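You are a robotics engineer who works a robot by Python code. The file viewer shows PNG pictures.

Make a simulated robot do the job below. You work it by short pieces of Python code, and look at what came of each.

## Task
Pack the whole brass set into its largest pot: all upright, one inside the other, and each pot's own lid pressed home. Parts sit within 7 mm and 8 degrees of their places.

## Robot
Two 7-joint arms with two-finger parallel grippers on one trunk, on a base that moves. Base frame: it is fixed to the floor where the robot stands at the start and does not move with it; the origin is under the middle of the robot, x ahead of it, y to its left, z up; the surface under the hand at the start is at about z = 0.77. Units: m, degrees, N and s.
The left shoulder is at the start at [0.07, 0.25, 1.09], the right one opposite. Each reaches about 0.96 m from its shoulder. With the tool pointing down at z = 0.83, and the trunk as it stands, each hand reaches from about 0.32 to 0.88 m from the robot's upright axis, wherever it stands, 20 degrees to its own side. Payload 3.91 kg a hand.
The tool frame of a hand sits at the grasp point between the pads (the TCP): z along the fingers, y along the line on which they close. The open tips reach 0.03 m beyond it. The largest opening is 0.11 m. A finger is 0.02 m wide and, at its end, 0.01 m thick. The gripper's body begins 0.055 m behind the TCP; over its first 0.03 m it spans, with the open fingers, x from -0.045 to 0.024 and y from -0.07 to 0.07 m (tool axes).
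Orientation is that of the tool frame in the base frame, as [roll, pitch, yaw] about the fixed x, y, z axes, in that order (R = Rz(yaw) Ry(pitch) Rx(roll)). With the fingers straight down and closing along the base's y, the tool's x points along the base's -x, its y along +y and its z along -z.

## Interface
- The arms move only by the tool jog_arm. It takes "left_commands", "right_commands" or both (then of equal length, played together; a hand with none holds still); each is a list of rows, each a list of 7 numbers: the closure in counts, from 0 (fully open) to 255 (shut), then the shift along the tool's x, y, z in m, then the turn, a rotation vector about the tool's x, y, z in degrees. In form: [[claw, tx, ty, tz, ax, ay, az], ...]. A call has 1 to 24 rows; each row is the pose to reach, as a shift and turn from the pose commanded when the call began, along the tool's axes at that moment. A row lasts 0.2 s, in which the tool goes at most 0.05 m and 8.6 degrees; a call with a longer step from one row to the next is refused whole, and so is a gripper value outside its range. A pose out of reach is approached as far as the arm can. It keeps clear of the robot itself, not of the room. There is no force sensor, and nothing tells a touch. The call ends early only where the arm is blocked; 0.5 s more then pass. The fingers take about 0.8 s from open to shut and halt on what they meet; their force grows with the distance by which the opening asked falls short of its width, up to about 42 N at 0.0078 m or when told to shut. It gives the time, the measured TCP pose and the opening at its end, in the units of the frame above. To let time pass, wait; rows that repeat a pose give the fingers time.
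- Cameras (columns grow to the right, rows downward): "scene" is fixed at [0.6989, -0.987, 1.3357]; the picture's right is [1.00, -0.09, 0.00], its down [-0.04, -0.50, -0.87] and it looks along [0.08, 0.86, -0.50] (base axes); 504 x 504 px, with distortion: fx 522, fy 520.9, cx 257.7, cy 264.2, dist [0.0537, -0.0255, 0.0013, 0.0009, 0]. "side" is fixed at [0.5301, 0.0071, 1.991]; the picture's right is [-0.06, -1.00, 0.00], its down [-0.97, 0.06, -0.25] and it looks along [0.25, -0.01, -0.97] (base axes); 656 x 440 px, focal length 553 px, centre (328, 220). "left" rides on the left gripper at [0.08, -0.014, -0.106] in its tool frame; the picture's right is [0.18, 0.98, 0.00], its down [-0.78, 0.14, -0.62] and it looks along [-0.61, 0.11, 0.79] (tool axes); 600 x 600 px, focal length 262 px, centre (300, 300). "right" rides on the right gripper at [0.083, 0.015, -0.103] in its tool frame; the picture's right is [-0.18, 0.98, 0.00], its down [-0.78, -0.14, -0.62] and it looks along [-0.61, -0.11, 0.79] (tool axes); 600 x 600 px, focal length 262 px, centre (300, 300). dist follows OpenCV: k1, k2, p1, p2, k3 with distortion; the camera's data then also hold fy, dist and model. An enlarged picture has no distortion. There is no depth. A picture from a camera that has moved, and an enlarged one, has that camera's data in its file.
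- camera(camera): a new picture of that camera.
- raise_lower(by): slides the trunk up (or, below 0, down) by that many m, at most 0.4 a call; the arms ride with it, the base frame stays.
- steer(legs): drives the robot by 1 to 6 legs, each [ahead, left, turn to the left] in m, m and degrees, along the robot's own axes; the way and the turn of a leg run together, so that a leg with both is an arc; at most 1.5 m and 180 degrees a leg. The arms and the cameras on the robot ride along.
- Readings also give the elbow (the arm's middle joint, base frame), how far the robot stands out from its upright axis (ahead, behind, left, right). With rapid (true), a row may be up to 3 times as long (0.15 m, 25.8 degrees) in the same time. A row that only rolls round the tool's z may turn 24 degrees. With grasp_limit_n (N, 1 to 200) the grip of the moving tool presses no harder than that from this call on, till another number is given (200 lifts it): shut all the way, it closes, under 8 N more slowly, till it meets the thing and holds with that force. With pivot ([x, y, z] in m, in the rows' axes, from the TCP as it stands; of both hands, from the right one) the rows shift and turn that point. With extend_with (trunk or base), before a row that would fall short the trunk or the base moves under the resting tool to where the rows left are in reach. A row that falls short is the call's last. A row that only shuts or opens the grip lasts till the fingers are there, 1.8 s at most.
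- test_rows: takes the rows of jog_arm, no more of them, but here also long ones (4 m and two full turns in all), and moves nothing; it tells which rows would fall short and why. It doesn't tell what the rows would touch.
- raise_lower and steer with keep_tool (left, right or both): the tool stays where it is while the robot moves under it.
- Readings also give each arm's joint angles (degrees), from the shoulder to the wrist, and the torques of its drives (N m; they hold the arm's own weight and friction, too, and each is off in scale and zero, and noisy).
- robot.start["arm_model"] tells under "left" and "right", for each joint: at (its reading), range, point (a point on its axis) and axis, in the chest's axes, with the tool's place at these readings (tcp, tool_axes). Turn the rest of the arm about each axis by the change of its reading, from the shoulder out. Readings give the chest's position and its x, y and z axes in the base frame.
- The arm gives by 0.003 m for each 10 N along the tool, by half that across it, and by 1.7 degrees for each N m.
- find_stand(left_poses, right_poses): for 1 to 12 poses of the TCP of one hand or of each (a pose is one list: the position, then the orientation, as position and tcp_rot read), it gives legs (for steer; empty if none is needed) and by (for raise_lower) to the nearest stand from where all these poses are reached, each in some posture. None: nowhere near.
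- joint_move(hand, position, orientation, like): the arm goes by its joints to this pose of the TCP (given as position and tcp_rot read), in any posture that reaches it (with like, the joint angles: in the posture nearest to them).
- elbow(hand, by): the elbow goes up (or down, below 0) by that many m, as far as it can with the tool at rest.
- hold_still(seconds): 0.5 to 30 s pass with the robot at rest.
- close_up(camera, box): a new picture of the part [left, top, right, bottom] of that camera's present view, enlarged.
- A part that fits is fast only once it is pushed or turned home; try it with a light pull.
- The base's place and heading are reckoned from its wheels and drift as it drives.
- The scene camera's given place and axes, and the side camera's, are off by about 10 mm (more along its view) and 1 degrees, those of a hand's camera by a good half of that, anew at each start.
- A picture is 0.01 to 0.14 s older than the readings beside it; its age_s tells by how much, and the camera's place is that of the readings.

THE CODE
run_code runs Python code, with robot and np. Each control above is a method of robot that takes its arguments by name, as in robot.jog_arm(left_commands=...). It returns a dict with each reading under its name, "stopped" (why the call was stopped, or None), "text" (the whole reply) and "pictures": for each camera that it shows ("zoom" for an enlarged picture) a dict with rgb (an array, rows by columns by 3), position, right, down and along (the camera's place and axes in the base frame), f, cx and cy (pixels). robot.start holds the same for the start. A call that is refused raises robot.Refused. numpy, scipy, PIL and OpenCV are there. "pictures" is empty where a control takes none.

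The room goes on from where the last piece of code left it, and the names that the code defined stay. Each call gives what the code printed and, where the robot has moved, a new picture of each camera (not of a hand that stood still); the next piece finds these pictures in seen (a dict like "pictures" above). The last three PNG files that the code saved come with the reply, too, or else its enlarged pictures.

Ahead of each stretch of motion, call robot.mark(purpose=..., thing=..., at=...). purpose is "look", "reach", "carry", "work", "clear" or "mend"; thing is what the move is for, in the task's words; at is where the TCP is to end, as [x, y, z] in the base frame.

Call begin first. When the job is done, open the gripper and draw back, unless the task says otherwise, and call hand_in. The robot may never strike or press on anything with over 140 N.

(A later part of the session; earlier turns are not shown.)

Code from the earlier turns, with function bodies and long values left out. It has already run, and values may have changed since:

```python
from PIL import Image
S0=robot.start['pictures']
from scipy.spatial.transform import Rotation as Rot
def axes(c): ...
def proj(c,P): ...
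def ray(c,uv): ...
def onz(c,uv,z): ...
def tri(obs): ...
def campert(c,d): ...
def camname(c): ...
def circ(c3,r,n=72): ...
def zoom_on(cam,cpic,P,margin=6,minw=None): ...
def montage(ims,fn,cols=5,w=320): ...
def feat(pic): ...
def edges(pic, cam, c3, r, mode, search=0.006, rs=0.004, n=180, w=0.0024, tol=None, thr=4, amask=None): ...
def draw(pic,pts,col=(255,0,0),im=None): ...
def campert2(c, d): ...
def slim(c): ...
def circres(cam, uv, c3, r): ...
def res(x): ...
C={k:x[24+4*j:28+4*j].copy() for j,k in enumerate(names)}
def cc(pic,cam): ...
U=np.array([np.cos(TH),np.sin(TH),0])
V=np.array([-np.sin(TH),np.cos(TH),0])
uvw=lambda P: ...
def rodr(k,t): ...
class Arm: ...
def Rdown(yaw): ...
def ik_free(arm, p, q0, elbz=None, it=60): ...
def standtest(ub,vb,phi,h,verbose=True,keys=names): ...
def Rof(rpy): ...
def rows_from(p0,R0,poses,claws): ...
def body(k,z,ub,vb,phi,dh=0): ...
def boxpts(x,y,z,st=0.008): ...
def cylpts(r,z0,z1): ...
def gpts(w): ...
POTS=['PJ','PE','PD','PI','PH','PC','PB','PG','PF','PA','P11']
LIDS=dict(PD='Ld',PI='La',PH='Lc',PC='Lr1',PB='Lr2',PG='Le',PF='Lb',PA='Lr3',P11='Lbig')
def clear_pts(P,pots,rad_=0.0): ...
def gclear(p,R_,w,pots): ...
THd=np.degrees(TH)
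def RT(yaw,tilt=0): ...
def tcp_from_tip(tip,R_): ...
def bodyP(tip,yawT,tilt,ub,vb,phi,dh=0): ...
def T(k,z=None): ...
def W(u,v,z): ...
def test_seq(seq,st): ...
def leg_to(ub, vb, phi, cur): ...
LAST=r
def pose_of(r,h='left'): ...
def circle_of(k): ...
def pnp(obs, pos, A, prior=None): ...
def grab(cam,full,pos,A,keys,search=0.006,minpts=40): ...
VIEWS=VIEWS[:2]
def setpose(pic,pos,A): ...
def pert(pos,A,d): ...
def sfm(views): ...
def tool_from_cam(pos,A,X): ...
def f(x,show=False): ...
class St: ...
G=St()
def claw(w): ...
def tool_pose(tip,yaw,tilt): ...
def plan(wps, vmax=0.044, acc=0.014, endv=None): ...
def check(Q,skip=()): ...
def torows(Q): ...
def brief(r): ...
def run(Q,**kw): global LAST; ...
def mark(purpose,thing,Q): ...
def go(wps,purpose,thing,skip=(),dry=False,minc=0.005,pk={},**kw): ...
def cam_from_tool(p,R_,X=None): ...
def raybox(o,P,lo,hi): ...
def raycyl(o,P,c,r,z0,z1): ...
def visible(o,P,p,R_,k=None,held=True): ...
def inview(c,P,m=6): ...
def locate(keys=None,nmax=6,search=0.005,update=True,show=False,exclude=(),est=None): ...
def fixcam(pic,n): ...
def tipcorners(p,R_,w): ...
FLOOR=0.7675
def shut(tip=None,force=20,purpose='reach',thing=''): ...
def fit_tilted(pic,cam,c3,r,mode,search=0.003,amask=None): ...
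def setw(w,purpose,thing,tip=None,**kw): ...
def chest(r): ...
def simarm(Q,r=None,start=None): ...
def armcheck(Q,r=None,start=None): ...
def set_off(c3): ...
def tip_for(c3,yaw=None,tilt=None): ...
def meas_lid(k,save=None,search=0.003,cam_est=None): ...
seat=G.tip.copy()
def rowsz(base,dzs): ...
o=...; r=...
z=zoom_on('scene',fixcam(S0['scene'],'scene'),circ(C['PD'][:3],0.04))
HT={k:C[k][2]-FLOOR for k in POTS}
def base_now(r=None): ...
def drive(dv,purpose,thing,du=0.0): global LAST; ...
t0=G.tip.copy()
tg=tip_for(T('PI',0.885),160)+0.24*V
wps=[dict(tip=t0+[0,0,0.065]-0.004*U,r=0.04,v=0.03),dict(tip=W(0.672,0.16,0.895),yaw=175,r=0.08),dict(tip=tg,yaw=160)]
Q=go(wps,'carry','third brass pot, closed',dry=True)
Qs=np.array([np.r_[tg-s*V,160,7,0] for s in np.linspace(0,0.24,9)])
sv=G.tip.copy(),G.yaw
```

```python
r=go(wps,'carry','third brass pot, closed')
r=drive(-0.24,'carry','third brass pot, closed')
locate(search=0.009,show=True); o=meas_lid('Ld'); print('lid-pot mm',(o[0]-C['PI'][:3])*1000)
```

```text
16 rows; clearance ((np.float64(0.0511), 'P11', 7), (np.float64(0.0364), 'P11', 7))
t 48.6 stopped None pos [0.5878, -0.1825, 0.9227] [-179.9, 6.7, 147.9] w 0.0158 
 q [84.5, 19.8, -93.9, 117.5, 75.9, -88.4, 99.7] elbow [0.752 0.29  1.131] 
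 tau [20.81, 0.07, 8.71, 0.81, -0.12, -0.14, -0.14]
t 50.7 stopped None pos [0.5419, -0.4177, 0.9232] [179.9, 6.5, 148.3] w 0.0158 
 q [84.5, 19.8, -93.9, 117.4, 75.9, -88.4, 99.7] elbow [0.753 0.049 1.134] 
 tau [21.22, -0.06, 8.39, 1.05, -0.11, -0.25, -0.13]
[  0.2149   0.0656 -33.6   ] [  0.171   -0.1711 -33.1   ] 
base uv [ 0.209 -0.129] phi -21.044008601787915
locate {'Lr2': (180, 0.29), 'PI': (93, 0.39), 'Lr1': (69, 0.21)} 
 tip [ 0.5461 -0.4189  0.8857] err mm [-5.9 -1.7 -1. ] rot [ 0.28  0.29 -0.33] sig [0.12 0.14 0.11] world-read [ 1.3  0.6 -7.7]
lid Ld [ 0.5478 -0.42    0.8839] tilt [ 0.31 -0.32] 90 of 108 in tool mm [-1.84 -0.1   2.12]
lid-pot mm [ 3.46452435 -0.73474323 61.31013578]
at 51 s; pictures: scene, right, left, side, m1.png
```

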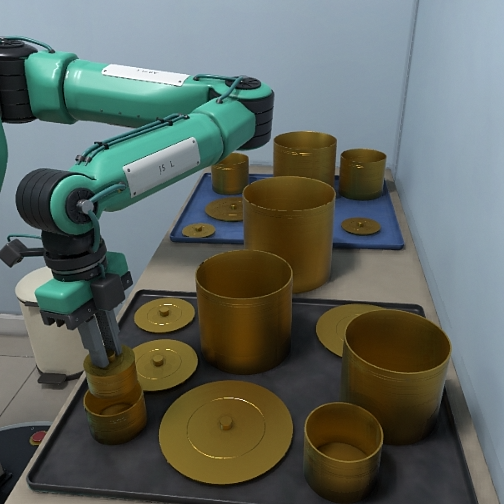

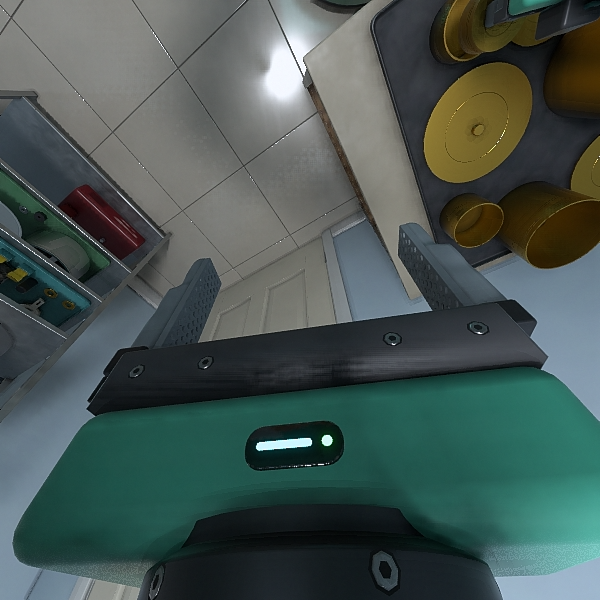

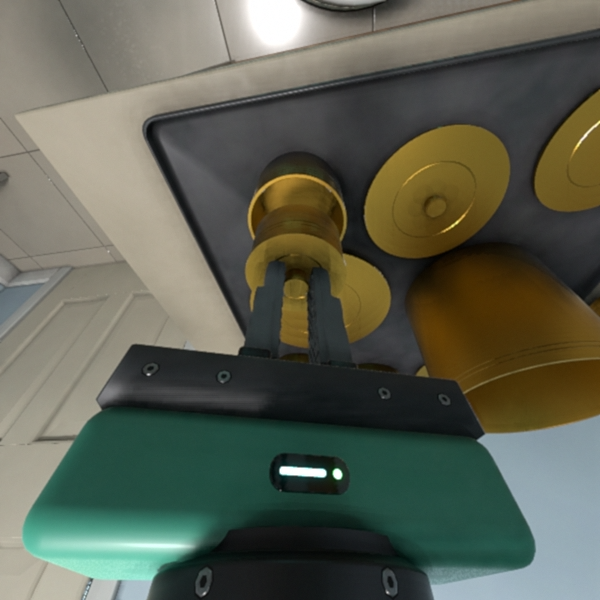

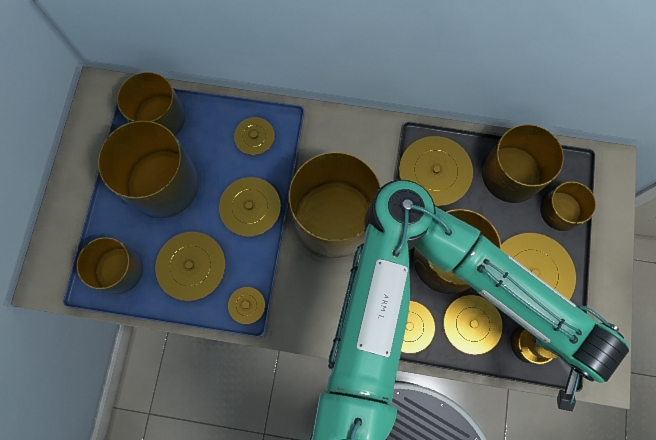

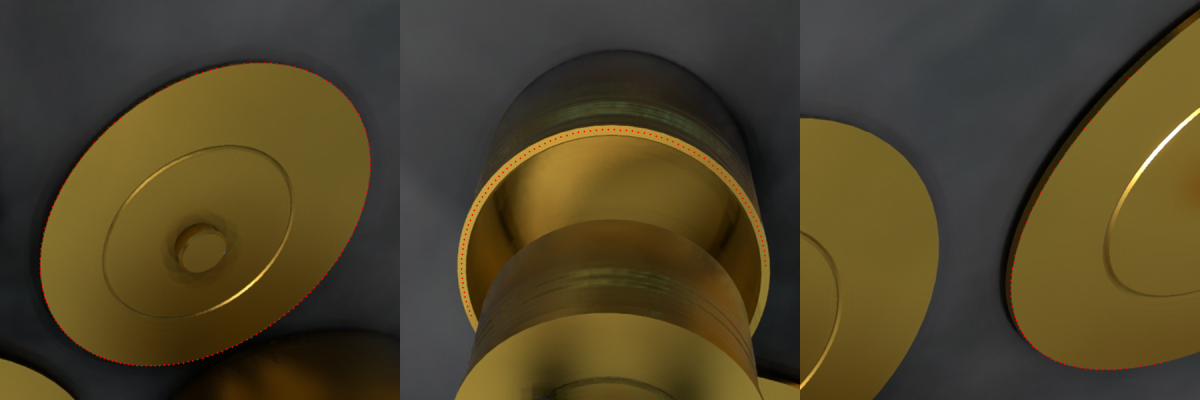

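```python
set_off(o[0]); G.off=np.array([0.0013,0.0006,-0.0072]); G.yaw-=0.25; G.hoff-=0.25
LT=0.0028
def insert(inner,outer,thing,vin=0.022):
    lid=LIDS[inner]; zt=C[outer][2]-HT[outer]+0.0032+HT[inner]+LT; zrim=C[outer][2]+HT[inner]+LT
    cur=tip_for(T(outer,0))*[1,1,0]+[0,0,G.tip[2]]; t1=tip_for(T(outer,zrim+0.005))
    r=go([dict(tip=t1,r=0.003,v=0.012),dict(tip=tip_for(T(outer,zt+0.005)),v=vin)],'carry',thing,skip=(outer,),pk=dict(acc=0.010))
    locate(); o=meas_lid(lid,'m1.png'); print('lid-pot mm',(o[0]-T(outer,zt))*1000); set_off(o[0])
    return zt,o
def setdown(inner,outer,zt,thing,dxy=(0,0)):
    d=np.r_[dxy,0]
    Q=np.array([np.r_[tip_for(T(outer,zt+0.002)+d),G.yaw,G.tilt,0],np.r_[tip_for(T(outer,zt-0.0008)+d),G.yaw,G.tilt,0]]); mark('carry',thing,Q); r=run(Q)
    locate(update=False); o=meas_lid(LIDS[inner]); print('lid-pot mm',(o[0]-T(outer,zt))*1000)
    return o
zt,o=insert('PD','PI','third brass pot, closed')
o=setdown('PD','PI',zt,'third brass pot, closed')
```

```text
6 rows; clearance ((np.float64(0.1031), 'PF', 5), (np.float64(0.1368), 'PF', 0))
t 52.3 stopped None pos [0.5366, -0.4151, 0.8551] [179.9, 6.7, 148.2] w 0.0158 
 q [78.5, 19.2, -98.6, 115.2, 68.0, -84.8, 99.9] elbow [0.747 0.05  1.092] 
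 tau [20.89, 0.29, 8.23, 2.02, -0.16, -0.04, -0.1]
locate {'PI': (107, 0.36), 'Lr2': (179, 0.24)} 
 tip [ 0.5419 -0.4167  0.8182] err mm [-0.7  1.4  0.5] rot [ 0.22  0.3  -0.08] sig [0.11 0.17 0.08] world-read [ 2.4  0.2 -7.1]
lid Ld [ 0.5436 -0.4178  0.8166] tilt [ 0.58 -0.29] 77 of 108 in tool mm [-1.81 -0.09  1.83]
lid-pot mm [-0.78098287  1.47780263  5.77306592]
t 53.0 stopped None pos [0.5379, -0.417, 0.8486] [180.0, 6.7, 148.2] w 0.0158 
 q [78.0, 19.1, -99.0, 114.7, 67.3, -84.3, 99.6] elbow [0.747 0.05  1.09 ] 
 tau [19.8, 0.1, 7.93, 2.38, -0.2, -0.13, -0.12]
locate {'PI': (106, 0.37), 'Lr2': (171, 0.23)} 
 tip [ 0.5434 -0.418   0.8121] err mm [0.7 0.1 0.5] rot [ 0.15  0.25 -0.07] sig [0.1  0.16 0.07] world-read [ 2.5  0.8 -6.7]
lid Ld [ 0.5451 -0.4191  0.8103] tilt [0.32 0.22] 78 of 108 in tool mm [-1.77 -0.02  2.06]
lid-pot mm [ 0.73482497  0.20407993 -0.54794583]
at 53 s; pictures: scene, left, side, m1.png
```

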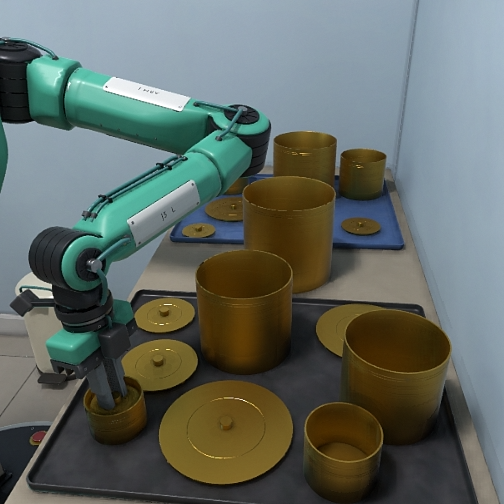

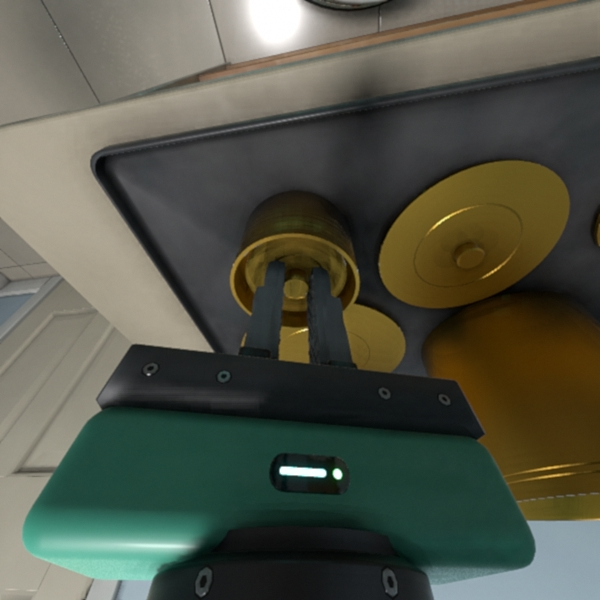

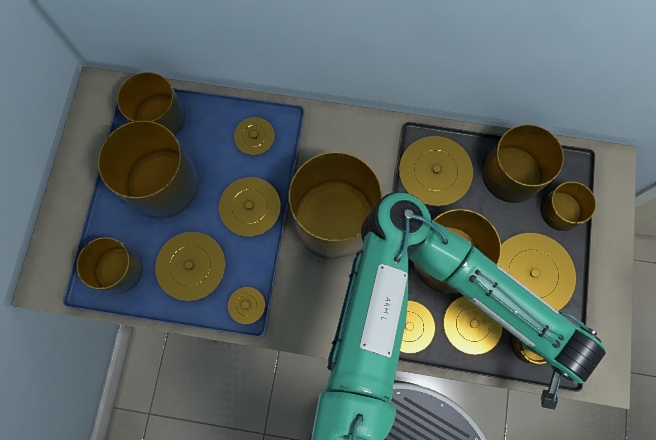

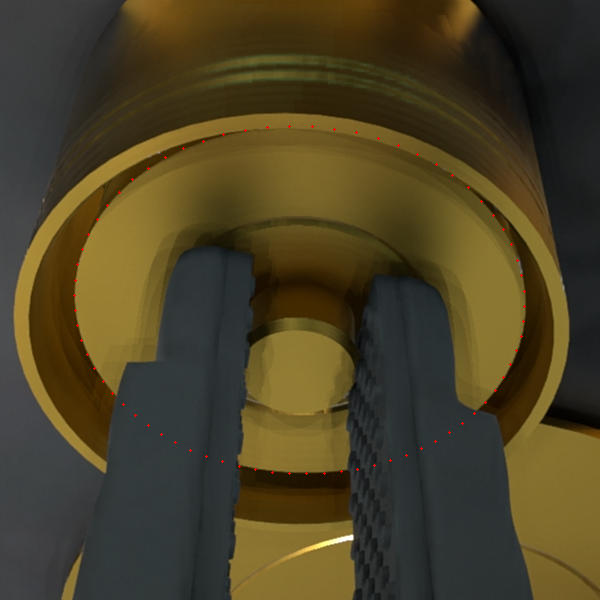

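```python
NEST={}
def release(inner,outer,zt,thing,w=0.028):
    r=setw(w,'clear',thing); G.held=None
    locate(update=True); o=meas_lid(LIDS[inner]); NEST[inner]=(o[0]-T(outer,zt))*1000; print('final offset mm',NEST[inner])
def survey(keys=None,cams=('side','scene')):
    out=[]
    for n in cams:
        cp=fixcam(S0[n],n)
        for k in (keys or G.static):
            z=zoom_on(n,cp,circ(C[k][:3],C[k][3]+0.004))
            o=edges(z,fixcam(z,n),C[k][:3],C[k][3],circle_of(k)[2],search=0.003,rs=0.0005)
            out.append('%s/%s %s'%(n,k,'--' if o is None else '%s n=%d'%(np.round((o[0][:2]-C[k][:2])*1000,1),len(o[1]))))
    print('; '.join(out))
    Image.fromarray(np.zeros((8,8,3),np.uint8)).save('m0.png')
release('PD','PI',zt,'third brass pot, closed')
survey(['La'],('side',))
t0=G.tip.copy()
wps=[dict(tip=t0+[0,0,0.07],r=0.04,v=0.03),dict(tip=W(0.655,-0.11,0.885),tilt=2,yaw=170,w=0.034,r=0.06),dict(tip=W(0.715,0.06,0.885),tilt=0,yaw=180,r=0.08),dict(tip=W(0.675,0.22,0.875),yaw=188,r=0.06),dict(tip=T('La',0.85),yaw=195,r=0.04),dict(tip=T('La',0.803),v=0.025)]
Q=go(wps,'reach','lid of the fourth pot',skip=('PI',),dry=True,pk=dict(vmax=0.048,acc=0.02)); armcheck(Q)
```

```text
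t 53.6 stopped None pos [0.5374, -0.4171, 0.8482] [180.0, 6.7, 148.2] w 0.0278 
 q [77.9, 19.1, -99.0, 114.6, 67.2, -84.3, 99.6] elbow [0.748 0.05  1.089] 
 tau [19.26, -0.38, 7.58, 1.88, 0.08, -0.15, -0.15]
locate {'PI': (98, 0.47), 'Lr2': (178, 0.23)} 
 tip [ 0.5429 -0.4181  0.8119] err mm [0.2 0.1 0.2] rot [ 0.16  0.25 -0.09] sig [0.11 0.15 0.09] world-read [ 2.5  0.9 -6.5]
lid Ld [ 0.5449 -0.419   0.8104] tilt [ 0.28 -0.  ] 79 of 112 in tool mm [-1.99  0.31  1.71]
final offset mm [ 0.54965817  0.33613235 -0.42607694]
side/La [ 0. -0.] n=180
21 rows; clearance ((np.float64(0.0165), 'PF', 9), (9,))
arm clearance (0.089, 'P11', 0, 1) end q [  78.  121. -110.  128.   76.  -63.   46.] elbow [0.316 0.475 1.195] limit margins [87. 24. 37. 10. 82. 26. 72.]
at 54 s; pictures: scene, left, side, m0.png
```

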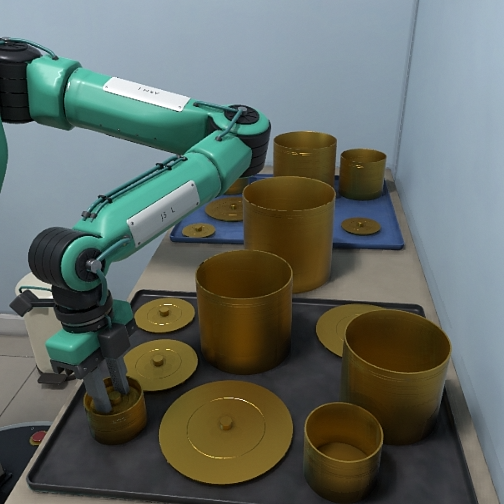

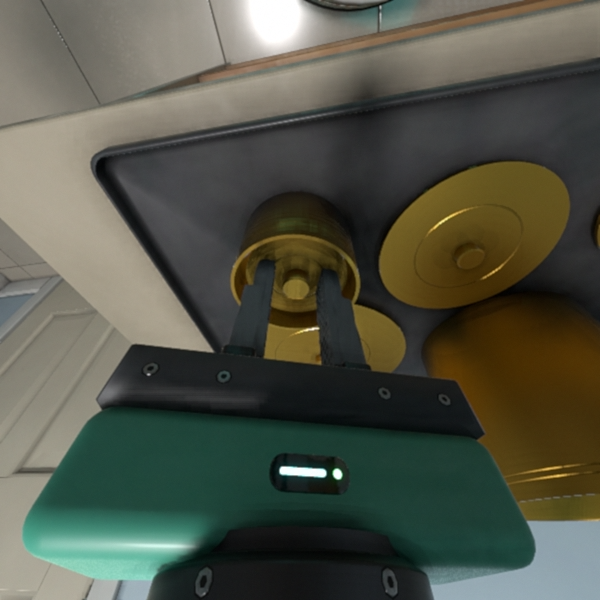

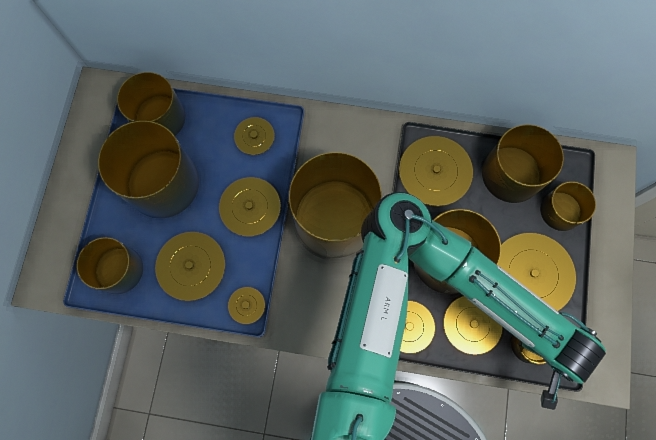

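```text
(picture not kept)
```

```python
def grip_lid(k,thing,force=30,dz=0.0015):
    locate()
    r=go([dict(tip=T(k,C[k][2]+0.015),r=0.003,v=0.012),dict(tip=T(k,C[k][2]+dz),v=0.010)],'reach',thing)
    locate(); e=G.tip-T(k,C[k][2]+dz); print('grip err',e*1000)
    assert np.abs(e).max()<0.004
    r=shut(T(k,C[k][2]+dz) if np.linalg.norm(e)>0.001 else None,force,thing=thing)
    G.static.remove(k); G.meas=tool_pose(G.tip,G.yaw,G.tilt); G.lid=np.array([0,0,dz]); G.held=(C[k][3]+0.001,0.009)
    locate(); o=meas_lid(k); set_off(o[0]); return o
def fake_view():
    p,R_=tool_pose(G.tip,G.yaw,G.tilt); pos,A=cam_from_tool(p,R_); G.meas=(p,R_); VIEWS.append(dict(cam='fake',pos=pos,A=A,obs=[]))
_locate=locate
def locate(**kw):
    o=_locate(**kw)
    if o is None: fake_view(); G.err=np.zeros(3)
    return o
wps=[dict(tip=t0+[0,0,0.10],r=0.06,v=0.035),dict(tip=W(0.69,-0.13,0.965),tilt=2,yaw=170,w=0.034,r=0.07),dict(tip=W(0.725,0.07,0.97),tilt=0,yaw=180,r=0.08),dict(tip=W(0.66,0.27,0.95),yaw=190,r=0.06),dict(tip=T('La',0.87),yaw=195,r=0.04),dict(tip=T('La',0.803),v=0.03)]
Q=go(wps,'reach','lid of the fourth pot',skip=('PI',),dry=True,pk=dict(vmax=0.048,acc=0.02)); armcheck(Q)
assert len(Q)<=24
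r=go(wps,'reach','lid of the fourth pot',skip=('PI',),pk=dict(vmax=0.048,acc=0.02))
o=grip_lid('La','lid of the fourth pot')
```

```text
23 rows; clearance ((np.float64(0.0325), 'P11', 13), (9,))
arm clearance (0.089, 'P11', 0, 1) end q [  84.  122. -113.  128.   75.  -67.   45.] elbow [0.304 0.474 1.175] limit margins [81. 22. 34. 11. 71. 21. 72.]
23 rows; clearance ((np.float64(0.0325), 'P11', 13), (9,))
t 59.4 stopped None pos [0.6582, 0.186, 0.8401] [-179.9, -0.4, -176.8] w 0.0338 
 q [85.6, 121.7, -113.8, 127.9, 74.3, -67.2, 45.1] elbow [0.299 0.475 1.181] 
 tau [-4.83, 1.46, 6.87, 1.62, -0.07, -0.24, -0.08]
locate {'La': (125, 0.28), 'Lb': (58, 0.22)} 
 tip [0.6621 0.1877 0.8039] err mm [-0.4 -0.8  0.9] rot [-0.07  0.22 -0.04] sig [0.13 0.28 0.08] world-read [ 4.   1.8 -6.2]
3 rows; clearance ((np.float64(0.1184), 'P11', 0), (9,))
t 60.5 stopped None pos [0.6574, 0.1882, 0.8118] [180.0, -0.3, -176.9] w 0.0338 
 q [84.8, 119.5, -118.3, 125.9, 71.7, -62.5, 46.4] elbow [0.311 0.474 1.18 ] 
 tau [-3.78, 1.83, 6.51, 1.79, 0.0, -0.13, -0.13]
locate {'La': (116, 0.22)} 
 tip [0.6609 0.1895 0.7754] err mm [-1.6  1.  -0.6] rot [-0.11  0.38  0.01] sig [0.48 0.26 0.08] world-read [ 3.7  1.3 -6.4]
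grip err [-1.59394665  0.97545493 -0.61991994]
t 61.6 stopped None pos [0.6582, 0.1883, 0.8127] [180.0, -0.3, -176.9] w 0.0155 
 q [84.8, 119.4, -118.0, 125.8, 71.9, -62.6, 46.4] elbow [0.312 0.474 1.181] 
 tau [-4.25, 2.48, 6.64, 1.73, -0.02, -0.04, -0.14]
nothing seen
lid La [0.6625 0.1884 0.7743] tilt [-0.35 -0.11] 116 of 116 in tool mm [ 0.   -0.1   1.74]
at 62 s; pictures: scene, left, side, 268_zoom.png, 271_zoom.png, 274_zoom.png
```

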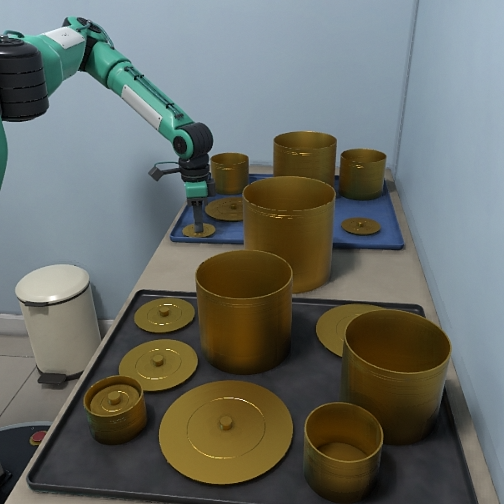

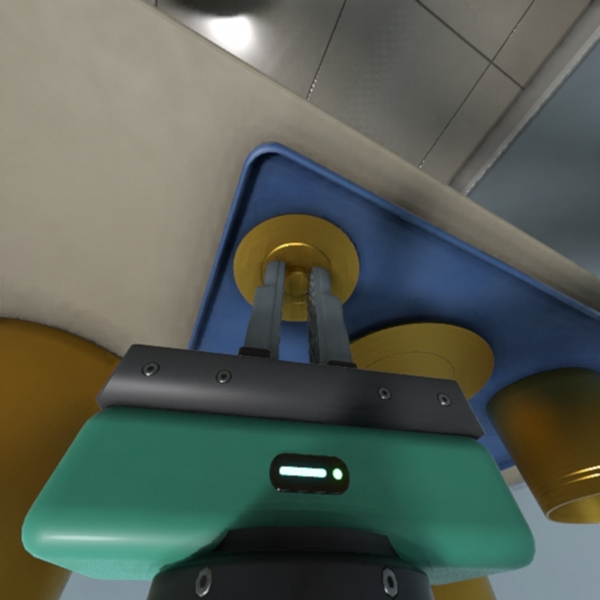

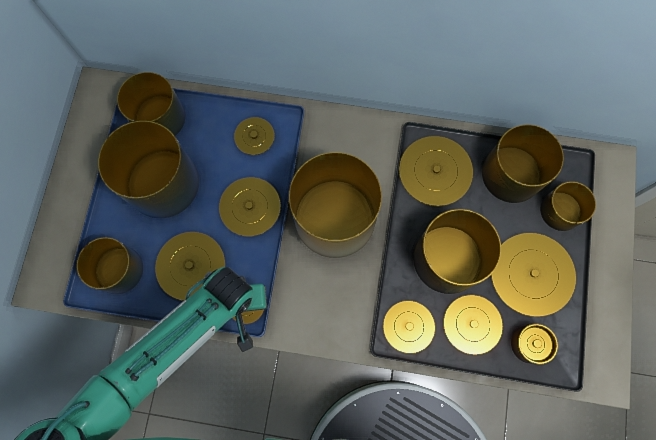

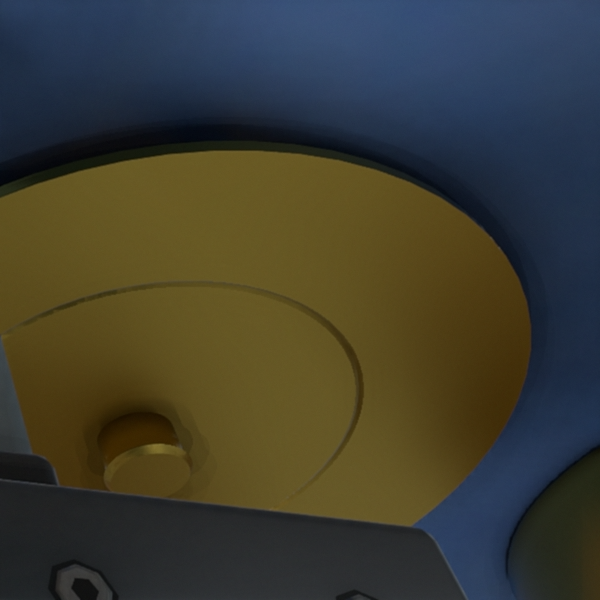

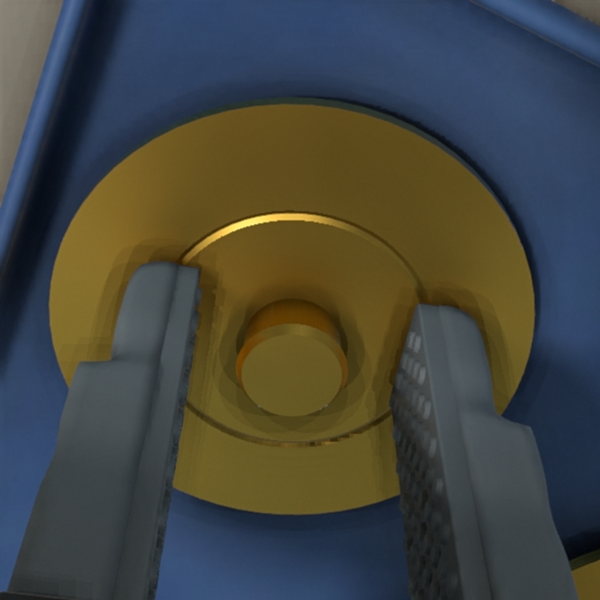

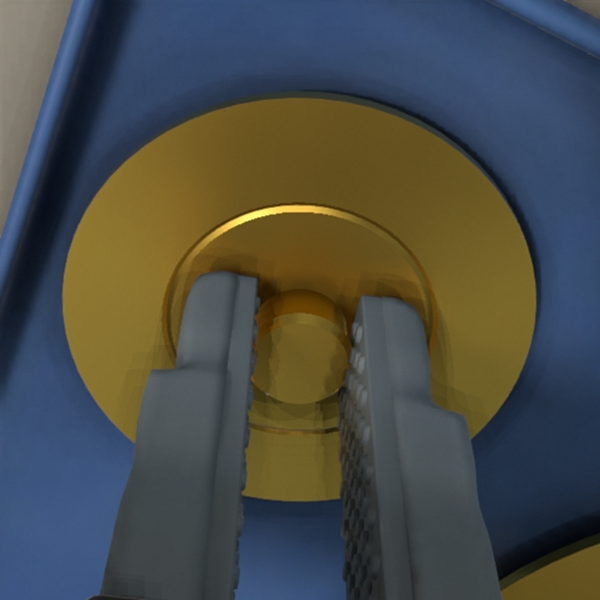

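```python
def seat_lid(pot,thing):
    lid=LIDS[pot]; zt=C[pot][2]+LT
    locate(); o=meas_lid(lid); set_off(o[0]); print('hover lid-pot mm',np.round((o[0]-T(pot,zt))*1000,1))
    r=go([dict(tip=tip_for(T(pot,zt+0.009)),r=0.002,v=0.008),dict(tip=tip_for(T(pot,zt+0.0005)),v=0.006)],'carry',thing,skip=(pot,))
    locate(update=False); o=meas_lid(lid); e=o[0]-T(pot,zt); print('seat lid-pot mm',np.round(e*1000,1))
    return e
def press_lift(pot,thing,pthing,depth=0.0075,lift=0.014,dxy=(0,0)):
    seat=G.tip.copy()+np.r_[dxy,0]
    Q=rowsz(seat,[-0.4*depth,-0.8*depth,-depth]); mark('work',thing,Q); r=run(Q)
    locate(update=False); o=meas_lid(LIDS[pot]); print('pressed lid-pot mm',np.round((o[0]-T(pot,C[pot][2]+LT))*1000,1),'force ~%.0f N'%(G.err[2]/0.0003))
    if r['stopped']: return o
    if lift:
        Q=rowsz(seat,[-0.002,0.003,lift*0.65,lift]); mark('carry',pthing,Q); r=run(Q)
        locate(update=True,exclude=(pot,)); o=meas_lid(LIDS[pot]); set_off(o[0])
        a=robot.camera(camera='left')['pictures']['left']['rgb']
        z=zoom_on('scene',fixcam(S0['scene'],'scene'),np.r_[circ(C[pot][:3]+[0,0,.03],C[pot][3]+.01),circ(T(pot,FLOOR),C[pot][3]+.01)])
        montage([a,z['rgb']],'m1.png',cols=2,w=700)
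    return o
t0=G.tip.copy(); tg=tip_for(T('PI',C['PI'][2]+LT+0.015),165)
wps=[dict(tip=t0+[0,0,0.09],r=0.05,v=0.035),dict(tip=W(0.655,0.28,0.965),yaw=190,r=0.06),dict(tip=W(0.725,0.07,0.98),yaw=180,r=0.08),dict(tip=W(0.69,-0.15,0.965),yaw=170,r=0.07),dict(tip=tg+[0,0,0.08],yaw=165,r=0.05),dict(tip=tg,v=0.03)]
pk=dict(vmax=0.048,acc=0.02)
Q=go(wps,'carry','lid of the fourth pot',dry=True,pk=pk); armcheck(Q)
assert len(Q)<=24
r=go(wps,'carry','lid of the fourth pot',pk=pk)
e=seat_lid('PI','lid of the fourth pot')
if np.linalg.norm(e[:2])<0.0018 and e[2]<0.002: o=press_lift('PI','lid of the fourth pot','fourth brass pot, closed')
```

```text
23 rows; clearance ((np.float64(0.0195), 'PI', 23), (np.float64(0.0106), 'PI', 23))
arm clearance (0.095, 'P11', 22, 1) end q [ 79.  20. -95. 111.  78. -86.  99.] elbow [0.752 0.051 1.093] limit margins [81. 23. 31. 11. 70. 20. 73.]
23 rows; clearance ((np.float64(0.0195), 'PI', 23), (np.float64(0.0106), 'PI', 23))
t 67.4 stopped None pos [0.5457, -0.421, 0.8769] [-179.9, -0.4, 153.0] w 0.0155 
 q [79.4, 19.8, -94.9, 111.5, 77.8, -85.7, 98.7] elbow [0.751 0.051 1.1  ] 
 tau [20.84, -0.45, 8.54, 1.66, 0.02, -0.1, -0.06]
locate {'Lr2': (179, 0.19), 'Lr1': (63, 0.11)} 
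 tip [ 0.5475 -0.4203  0.8398] err mm [ 3.1 -1.1 -2.3] rot [ 0.13  0.37 -0.16] sig [0.17 0.19 0.19] world-read [ 2.   0.6 -7.1]
lid La [ 0.5475 -0.4204  0.8381] tilt [-0.05  0.01] 109 of 116 in tool mm [-0.05 -0.08  1.7 ]
hover lid-pot mm [ 3.2 -1.1 12.7]
3 rows; clearance ((np.float64(0.0977), 'PF', 0), (np.float64(0.1283), 'PF', 0))
t 68.3 stopped None pos [0.5421, -0.4191, 0.8668] [180.0, -0.5, 153.0] w 0.0155 
 q [78.4, 19.5, -95.6, 111.5, 76.6, -85.1, 99.2] elbow [0.749 0.053 1.091] 
 tau [21.17, -0.34, 8.19, 2.08, -0.03, 0.03, 0.02]
locate {'Lr2': (178, 0.17)} 
 tip [ 0.5435 -0.4191  0.829 ] err mm [-0.9  0.1  1.5] rot [ 0.14  0.44 -0.  ] sig [0.49 0.51 0.37] world-read [ 1.6 -0.  -7.8]
lid La [ 0.5434 -0.4191  0.8273] tilt [ 0.02 -0.01] 111 of 117 in tool mm [-0.02 -0.09  1.69]
seat lid-pot mm [-0.9  0.2  2. ]
t 69.1 stopped None pos [0.5421, -0.419, 0.8641] [-180.0, -0.3, 153.0] w 0.0155 
 q [78.2, 19.5, -95.8, 111.2, 76.1, -85.0, 99.0] elbow [0.748 0.052 1.093] 
 tau [15.02, -1.2, 4.07, 0.58, -0.14, 0.52, -0.23]
locate {'Lr2': (166, 0.15)} 
 tip [ 0.544  -0.4193  0.8268] err mm [-0.3 -0.1  6.8] rot [ 0.08  0.29 -0.  ] sig [0.48 0.53 0.37] world-read [ 2.1 -0.3 -7.3]
lid La [ 0.544  -0.4194  0.8252] tilt [-0.03 -0.03] 111 of 117 in tool mm [-0.01 -0.07  1.67]
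pressed lid-pot mm [-0.4 -0.1 -0.2] force ~23 N
t 70.4 stopped None pos [0.5423, -0.4197, 0.88] [180.0, -0.4, 153.0] w 0.0155 
 q [79.3, 19.7, -94.4, 112.1, 77.8, -86.3, 99.3] elbow [0.747 0.055 1.103] 
 tau [22.02, 0.43, 8.89, 1.66, 0.02, -0.18, -0.08]
locate {'Lr2': (180, 0.2), 'Lr1': (63, 0.12)} 
 tip [ 0.5439 -0.4192  0.8422] err mm [-0.5  0.   0.6] rot [ 0.2   0.36 -0.16] sig [0.2  0.21 0.21] world-read [ 1.8  0.4 -7.8]
lid La [ 0.5439 -0.4193  0.8405] tilt [-0.05 -0.14] 111 of 116 in tool mm [-0.03 -0.07  1.66]
at 70 s; pictures: scene, left, side, m1.png
```

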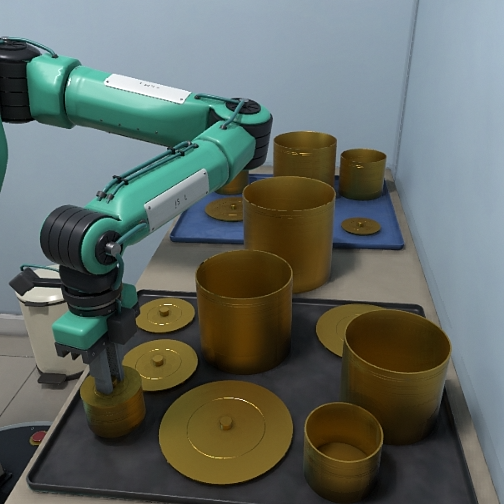

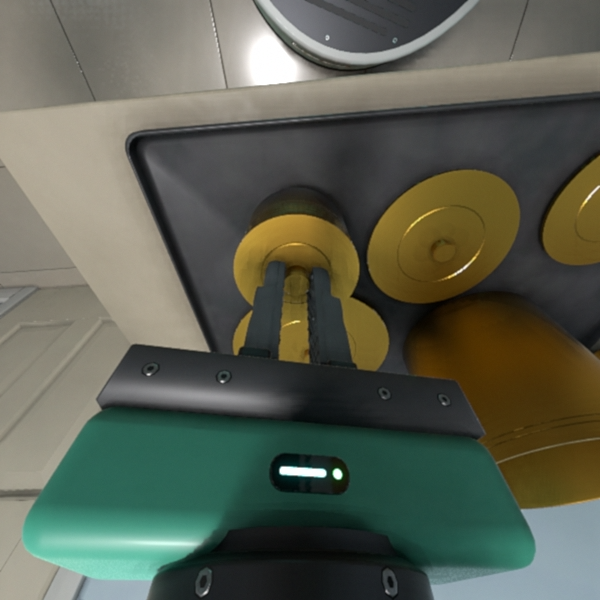

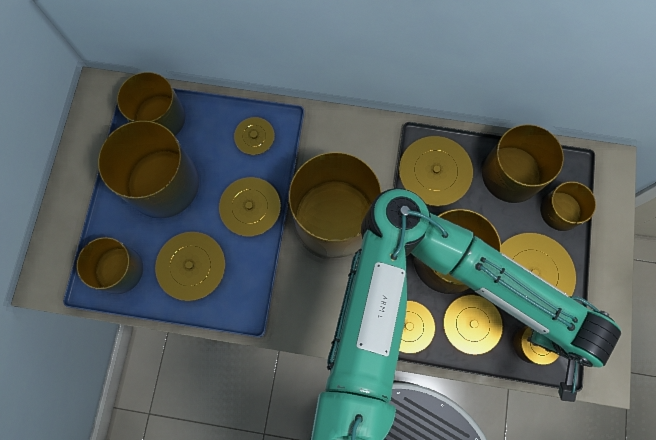

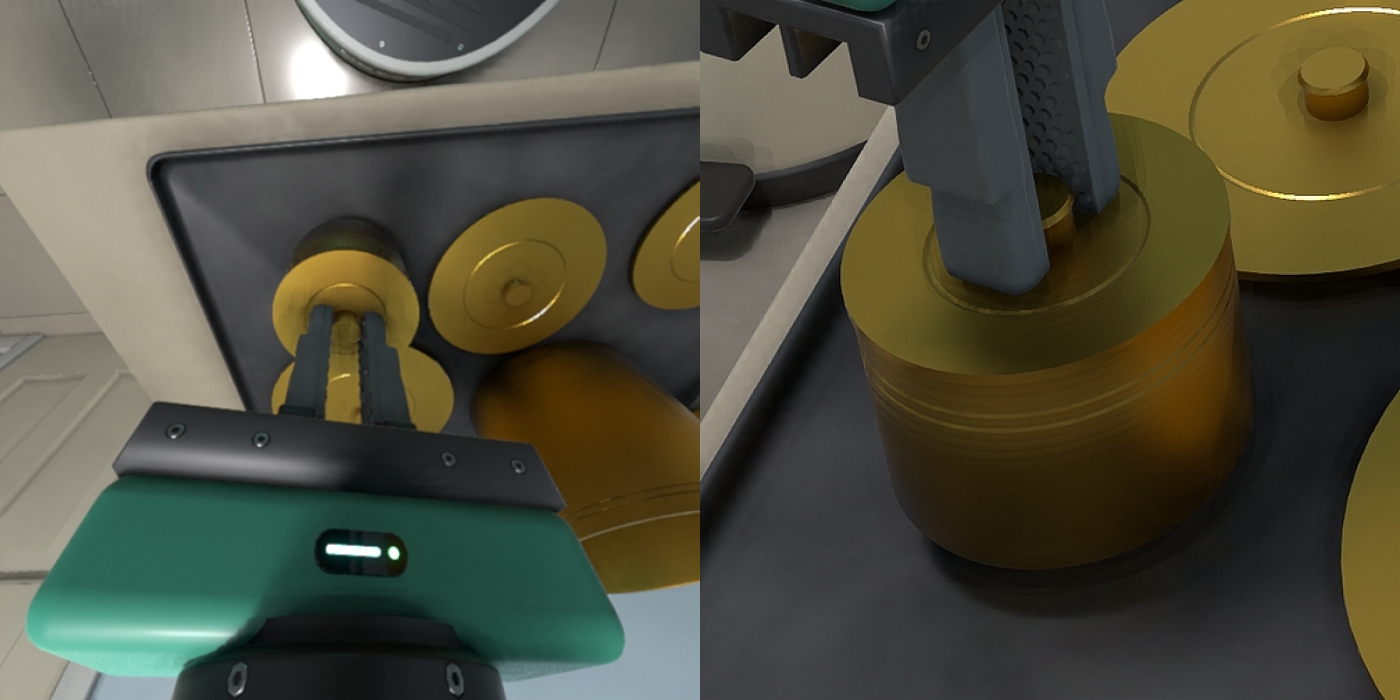

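```python
def take(pot):
    G.pots.remove(pot); G.static.remove(pot); G.held=(C[pot][3]+0.002,HT[pot]+LT+0.002)
def hover_for(inner,outer,yaw,gap=0.014): return tip_for(T(outer,C[outer][2]+HT[inner]+LT+gap),yaw)
take('PI'); survey(['PH','PG'])
t0=G.tip.copy(); tg=hover_for('PI','PH',165)
wps=[dict(tip=t0+[0.01,0,0.075],r=0.06),dict(tip=tg+[-0.02,0,0.02],r=0.04),dict(tip=tg,v=0.02)]
Q=go(wps,'carry','fourth brass pot, closed',dry=True); armcheck(Q)
r=go(wps,'carry','fourth brass pot, closed')
locate(); o=meas_lid('La'); set_off(o[0]); print('hover lid-pot',(o[0]-C['PH'][:3])*1000)
```

```text
side/PH [0. 0.] n=180; side/PG [-0. -0.] n=180; scene/PH [-0. -0.] n=180; scene/PG [0. 0.] n=165
13 rows; clearance ((np.float64(0.05), 'PG', 13), (np.float64(0.0137), 'PH', 13))
arm clearance (0.096, 'P11', 0, 1) end q [ 87.  10. -88.  52.  87. -89.  49.] elbow [ 0.749 -0.022  1.141] limit margins [82. 33. 53. 31. 77. 24. 73.]
13 rows; clearance ((np.float64(0.05), 'PG', 13), (np.float64(0.0137), 'PH', 13))
t 73.5 stopped None pos [0.8366, -0.5325, 0.9515] [180.0, -0.3, 153.0] w 0.0155 
 q [86.4, 9.7, -87.5, 52.4, 86.0, -89.3, 48.8] elbow [ 0.743 -0.018  1.15 ] 
 tau [30.53, -0.02, 7.51, 0.01, -0.01, -0.15, -0.2]
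locate {'PG': (118, 0.46), 'PH': (75, 0.17), 'Lbig': (73, 0.52)} 
 tip [ 0.8384 -0.5344  0.9137] err mm [ 1.7  0.2 -0.3] rot [ 0.37  0.29 -0.05] sig [0.15 0.1  0.08] world-read [ 2.  -2.1 -7.8]
lid La [ 0.8385 -0.5345  0.9118] tilt [-0.02 -0.53] 107 of 116 in tool mm [-0.14 -0.05  1.93]
hover lid-pot [ 1.77090933  0.21460014 71.31562745]
at 74 s; pictures: scene, left, side, m0.png
```

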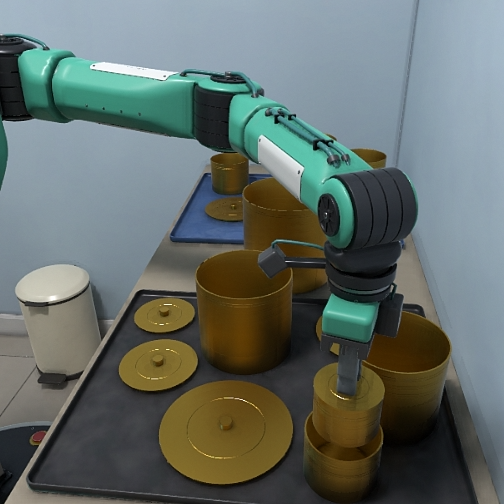

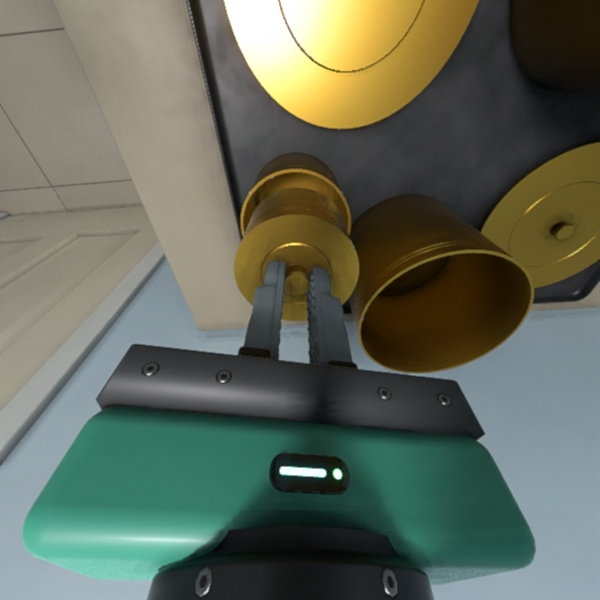

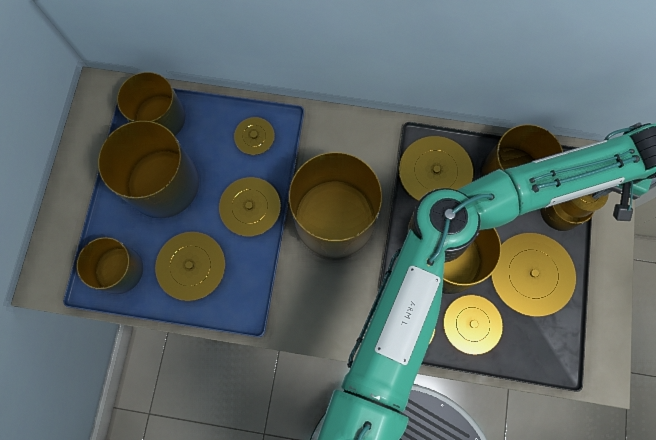

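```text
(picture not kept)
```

```python
def nest(inner,outer,thing,vin=0.022):
    zt,o=insert(inner,outer,thing,vin)
    assert np.linalg.norm(o[0][:2]-C[outer][:2])<0.0045 and o[0][2]-zt<0.008
    o=setdown(inner,outer,zt,thing)
    assert o[0][2]-zt<0.0012
    release(inner,outer,zt,thing)
nest('PI','PH','fourth brass pot, closed')
survey(['Lc'],('side',))
t0=G.tip.copy()
wps=[dict(tip=t0+[0,0,0.105],r=0.05,v=0.035),dict(tip=W(0.99,-0.12,0.94),yaw=172,w=0.034,r=0.08),dict(tip=W(1.005,0.20,0.93),yaw=182,r=0.1),dict(tip=T('Lc',0.89),yaw=185,r=0.06),dict(tip=T('Lc',0.803),v=0.03)]
Q=go(wps,'reach','lid of the fifth pot',skip=('PH',),dry=True,pk=pk); armcheck(Q)
```

```text
6 rows; clearance ((np.float64(0.0259), 'PG', 6), (np.float64(0.0254), 'PG', 0))
t 75.1 stopped None pos [0.833, -0.5328, 0.8724] [180.0, -0.3, 153.0] w 0.0155 
 q [81.3, 8.6, -90.3, 50.1, 84.4, -83.3, 47.9] elbow [ 0.739 -0.024  1.11 ] 
 tau [29.98, -0.71, 7.2, 0.52, -0.04, -0.05, 0.0]
locate {'PH': (116, 0.45), 'Lbig': (65, 0.25)} 
 tip [ 0.8361 -0.5341  0.8345] err mm [-0.6  0.5 -1. ] rot [ 0.16  0.33 -0.2 ] sig [0.29 0.12 0.07] world-read [ 3.2 -1.4 -7.9]
lid La [ 0.8361 -0.5342  0.8328] tilt [ 0.07 -0.16] 101 of 116 in tool mm [-0.11 -0.12  1.65]
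lid-pot mm [-0.65783866  0.41952092  4.25874231]
t 75.8 stopped None pos [0.8341, -0.5331, 0.8668] [180.0, -0.3, 153.0] w 0.0155 
 q [81.0, 8.3, -90.3, 49.5, 84.2, -83.0, 47.7] elbow [ 0.738 -0.025  1.106] 
 tau [29.32, -0.41, 6.61, 1.34, 0.01, -0.12, -0.09]
locate {'PH': (117, 0.57), 'Lbig': (64, 0.25)} 
 tip [ 0.8359 -0.5353  0.8301] err mm [-0.8 -0.8  0.7] rot [ 0.12  0.29 -0.16] sig [0.27 0.12 0.06] world-read [ 1.9 -2.3 -6.7]
lid La [ 0.836  -0.5354  0.8285] tilt [0.19 0.04] 72 of 116 in tool mm [-0.14 -0.06  1.64]
lid-pot mm [-0.77947452 -0.7536818  -0.07063009]
t 76.7 stopped None pos [0.8339, -0.5337, 0.8655] [180.0, -0.3, 153.0] w 0.0278 
 q [80.9, 8.4, -90.3, 49.5, 84.2, -83.0, 47.7] elbow [ 0.736 -0.026  1.109] 
 tau [29.45, -1.12, 6.83, 0.16, -0.02, -0.14, -0.08]
locate {'PH': (114, 0.55), 'Lbig': (64, 0.19)} 
 tip [ 0.8356 -0.5347  0.8289] err mm [-1.1 -0.2 -0.5] rot [ 0.18  0.34 -0.16] sig [0.28 0.11 0.05] world-read [ 1.9 -1.1 -6.6]
lid La [ 0.8361 -0.5354  0.8285] tilt [ 0.35 -0.05] 71 of 117 in tool mm [-0.73 -0.44  0.4 ]
final offset mm [-0.66213427 -0.7185552  -0.06889446]
side/Lc [0. 0.] n=180
23 rows; clearance ((np.float64(0.0193), 'PG', 0), (9,))
arm clearance (0.069, 'back', 16, 3) end q [ 74.  68. -89.  47.  95. -76.   4.] elbow [0.644 0.36  1.112] limit margins [ 82.  32.  57.  45.  69.  24. 122.]
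at 77 s; pictures: scene, left, side, m1.png, m0.png
```

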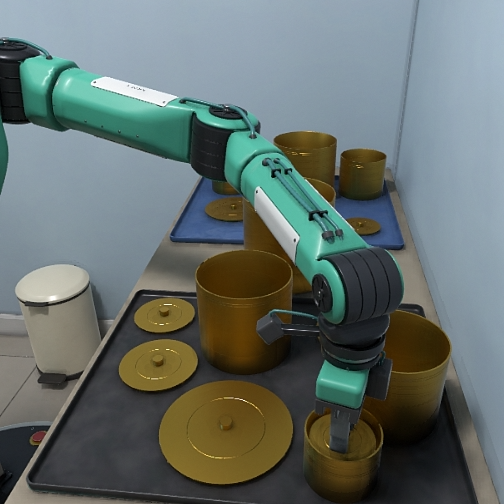

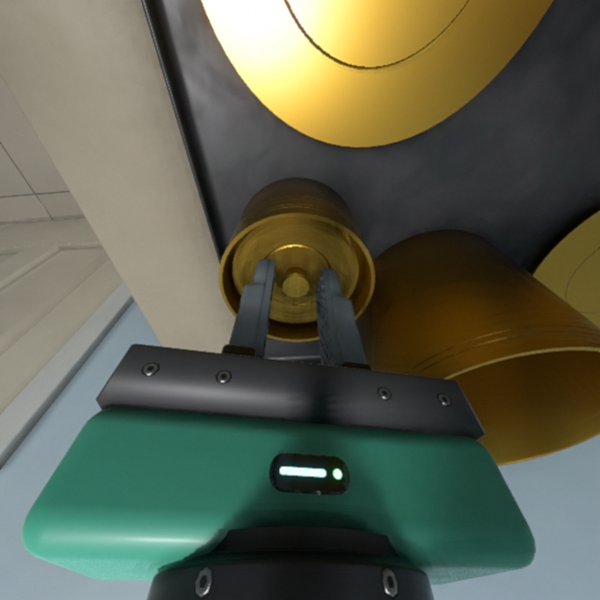

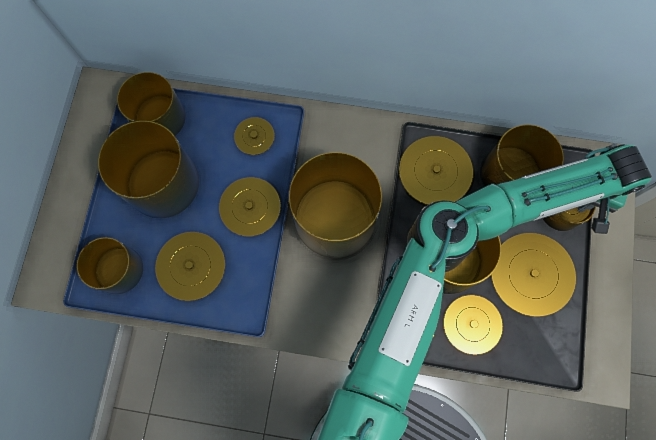

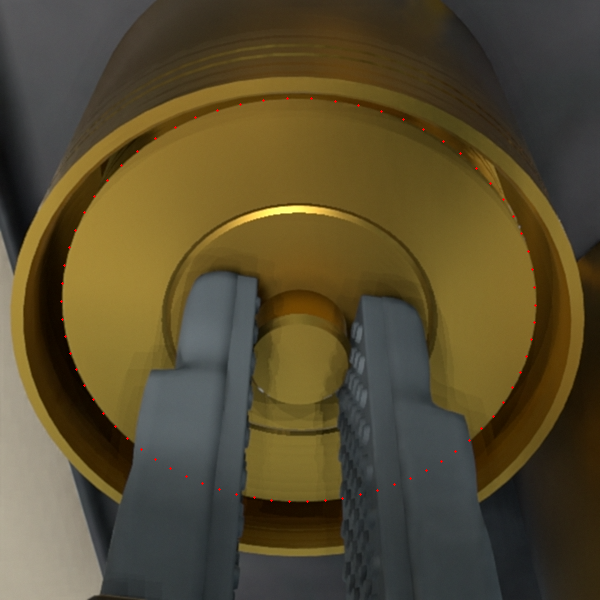

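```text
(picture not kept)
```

```python
r=go(wps,'reach','lid of the fifth pot',skip=('PH',),pk=pk)
o=grip_lid('Lc','lid of the fifth pot')
t0=G.tip.copy(); tg=tip_for(T('PH',C['PH'][2]+LT+0.015),165)
wps=[dict(tip=t0+[0,0,0.14],r=0.07,v=0.04),dict(tip=W(1.0,0.22,0.975),yaw=182,r=0.08),dict(tip=W(0.99,-0.10,0.96),yaw=172,r=0.1),dict(tip=tg+[0,0,0.075],yaw=165,r=0.04),dict(tip=tg,v=0.03)]
Q=go(wps,'carry','lid of the fifth pot',dry=True,pk=pk); armcheck(Q)
Image.fromarray(np.zeros((8,8,3),np.uint8)).save('m0.png')
```

```text
23 rows; clearance ((np.float64(0.0193), 'PG', 0), (9,))
t 82.4 stopped None pos [1.0558, 0.1645, 0.8414] [179.9, -0.4, 173.1] w 0.0328 
 q [74.8, 68.4, -90.4, 47.7, 95.6, -75.7, 4.8] elbow [0.636 0.366 1.124] 
 tau [16.21, 7.26, 6.14, -1.37, 0.0, -0.21, -0.1]
locate {'Lc': (129, 0.19)} 
 tip [1.0605 0.1643 0.8048] err mm [-1.   2.   1.8] rot [0.14 0.37 0.02] sig [0.67 0.38 0.08] world-read [ 4.9 -0.2 -6.6]
3 rows; clearance ((np.float64(0.0623), 'back', 3), (9,))
t 83.5 stopped None pos [1.0555, 0.1634, 0.812] [179.9, -0.4, 173.1] w 0.0328 
 q [71.4, 66.4, -89.8, 44.7, 96.8, -73.1, 3.6] elbow [0.642 0.352 1.111] 
 tau [16.94, 8.71, 6.37, -1.5, -0.1, -0.22, -0.13]
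locate {'Lc': (118, 0.18)} 
 tip [1.0617 0.1623 0.7755] err mm [ 0.1 -0.  -0.6] rot [0.13 0.45 0.01] sig [0.58 0.22 0.06] world-read [ 6.4 -1.2 -6.5]
grip err [ 0.09894286 -0.01958585 -0.58848861]
t 84.7 stopped None pos [1.057, 0.1626, 0.8133] [180.0, -0.5, 173.1] w 0.0158 
 q [71.4, 66.3, -89.6, 44.5, 96.8, -73.2, 3.4] elbow [0.642 0.352 1.113] 
 tau [16.98, 8.14, 5.85, -1.82, -0.03, -0.28, -0.12]
nothing seen
lid Lc [1.0619 0.1622 0.7739] tilt [-0.24  0.01] 123 of 123 in tool mm [-0.22 -0.08  1.55]
23 rows; clearance ((np.float64(0.0193), 'PH', 23), (np.float64(0.0104), 'PH', 23))
arm clearance (0.07, 'back', 0, 3) end q [ 83.   8. -90.  49.  86. -85.  48.] elbow [ 0.744 -0.027  1.112] limit margins [ 79.  31.  57.  44.  68.  20. 123.]
at 85 s; pictures: scene, left, side, m0.png
```

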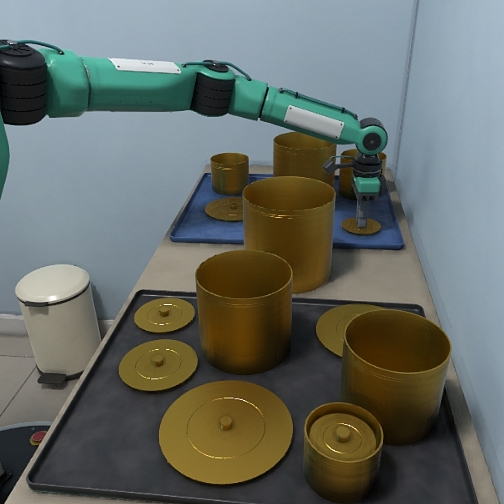

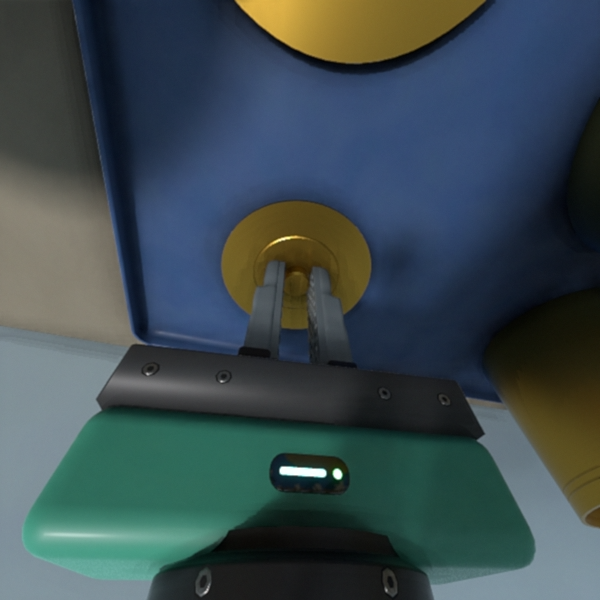

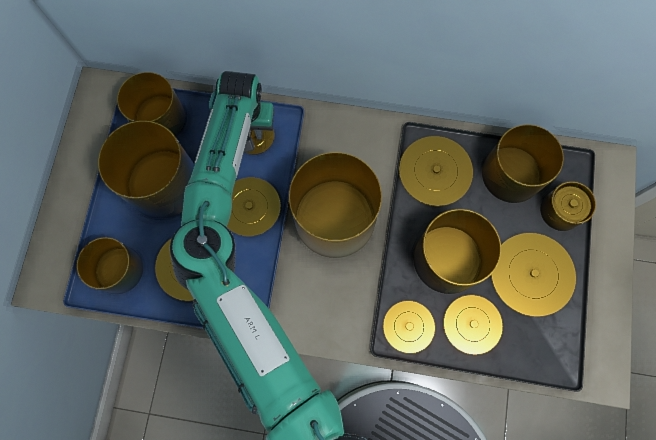

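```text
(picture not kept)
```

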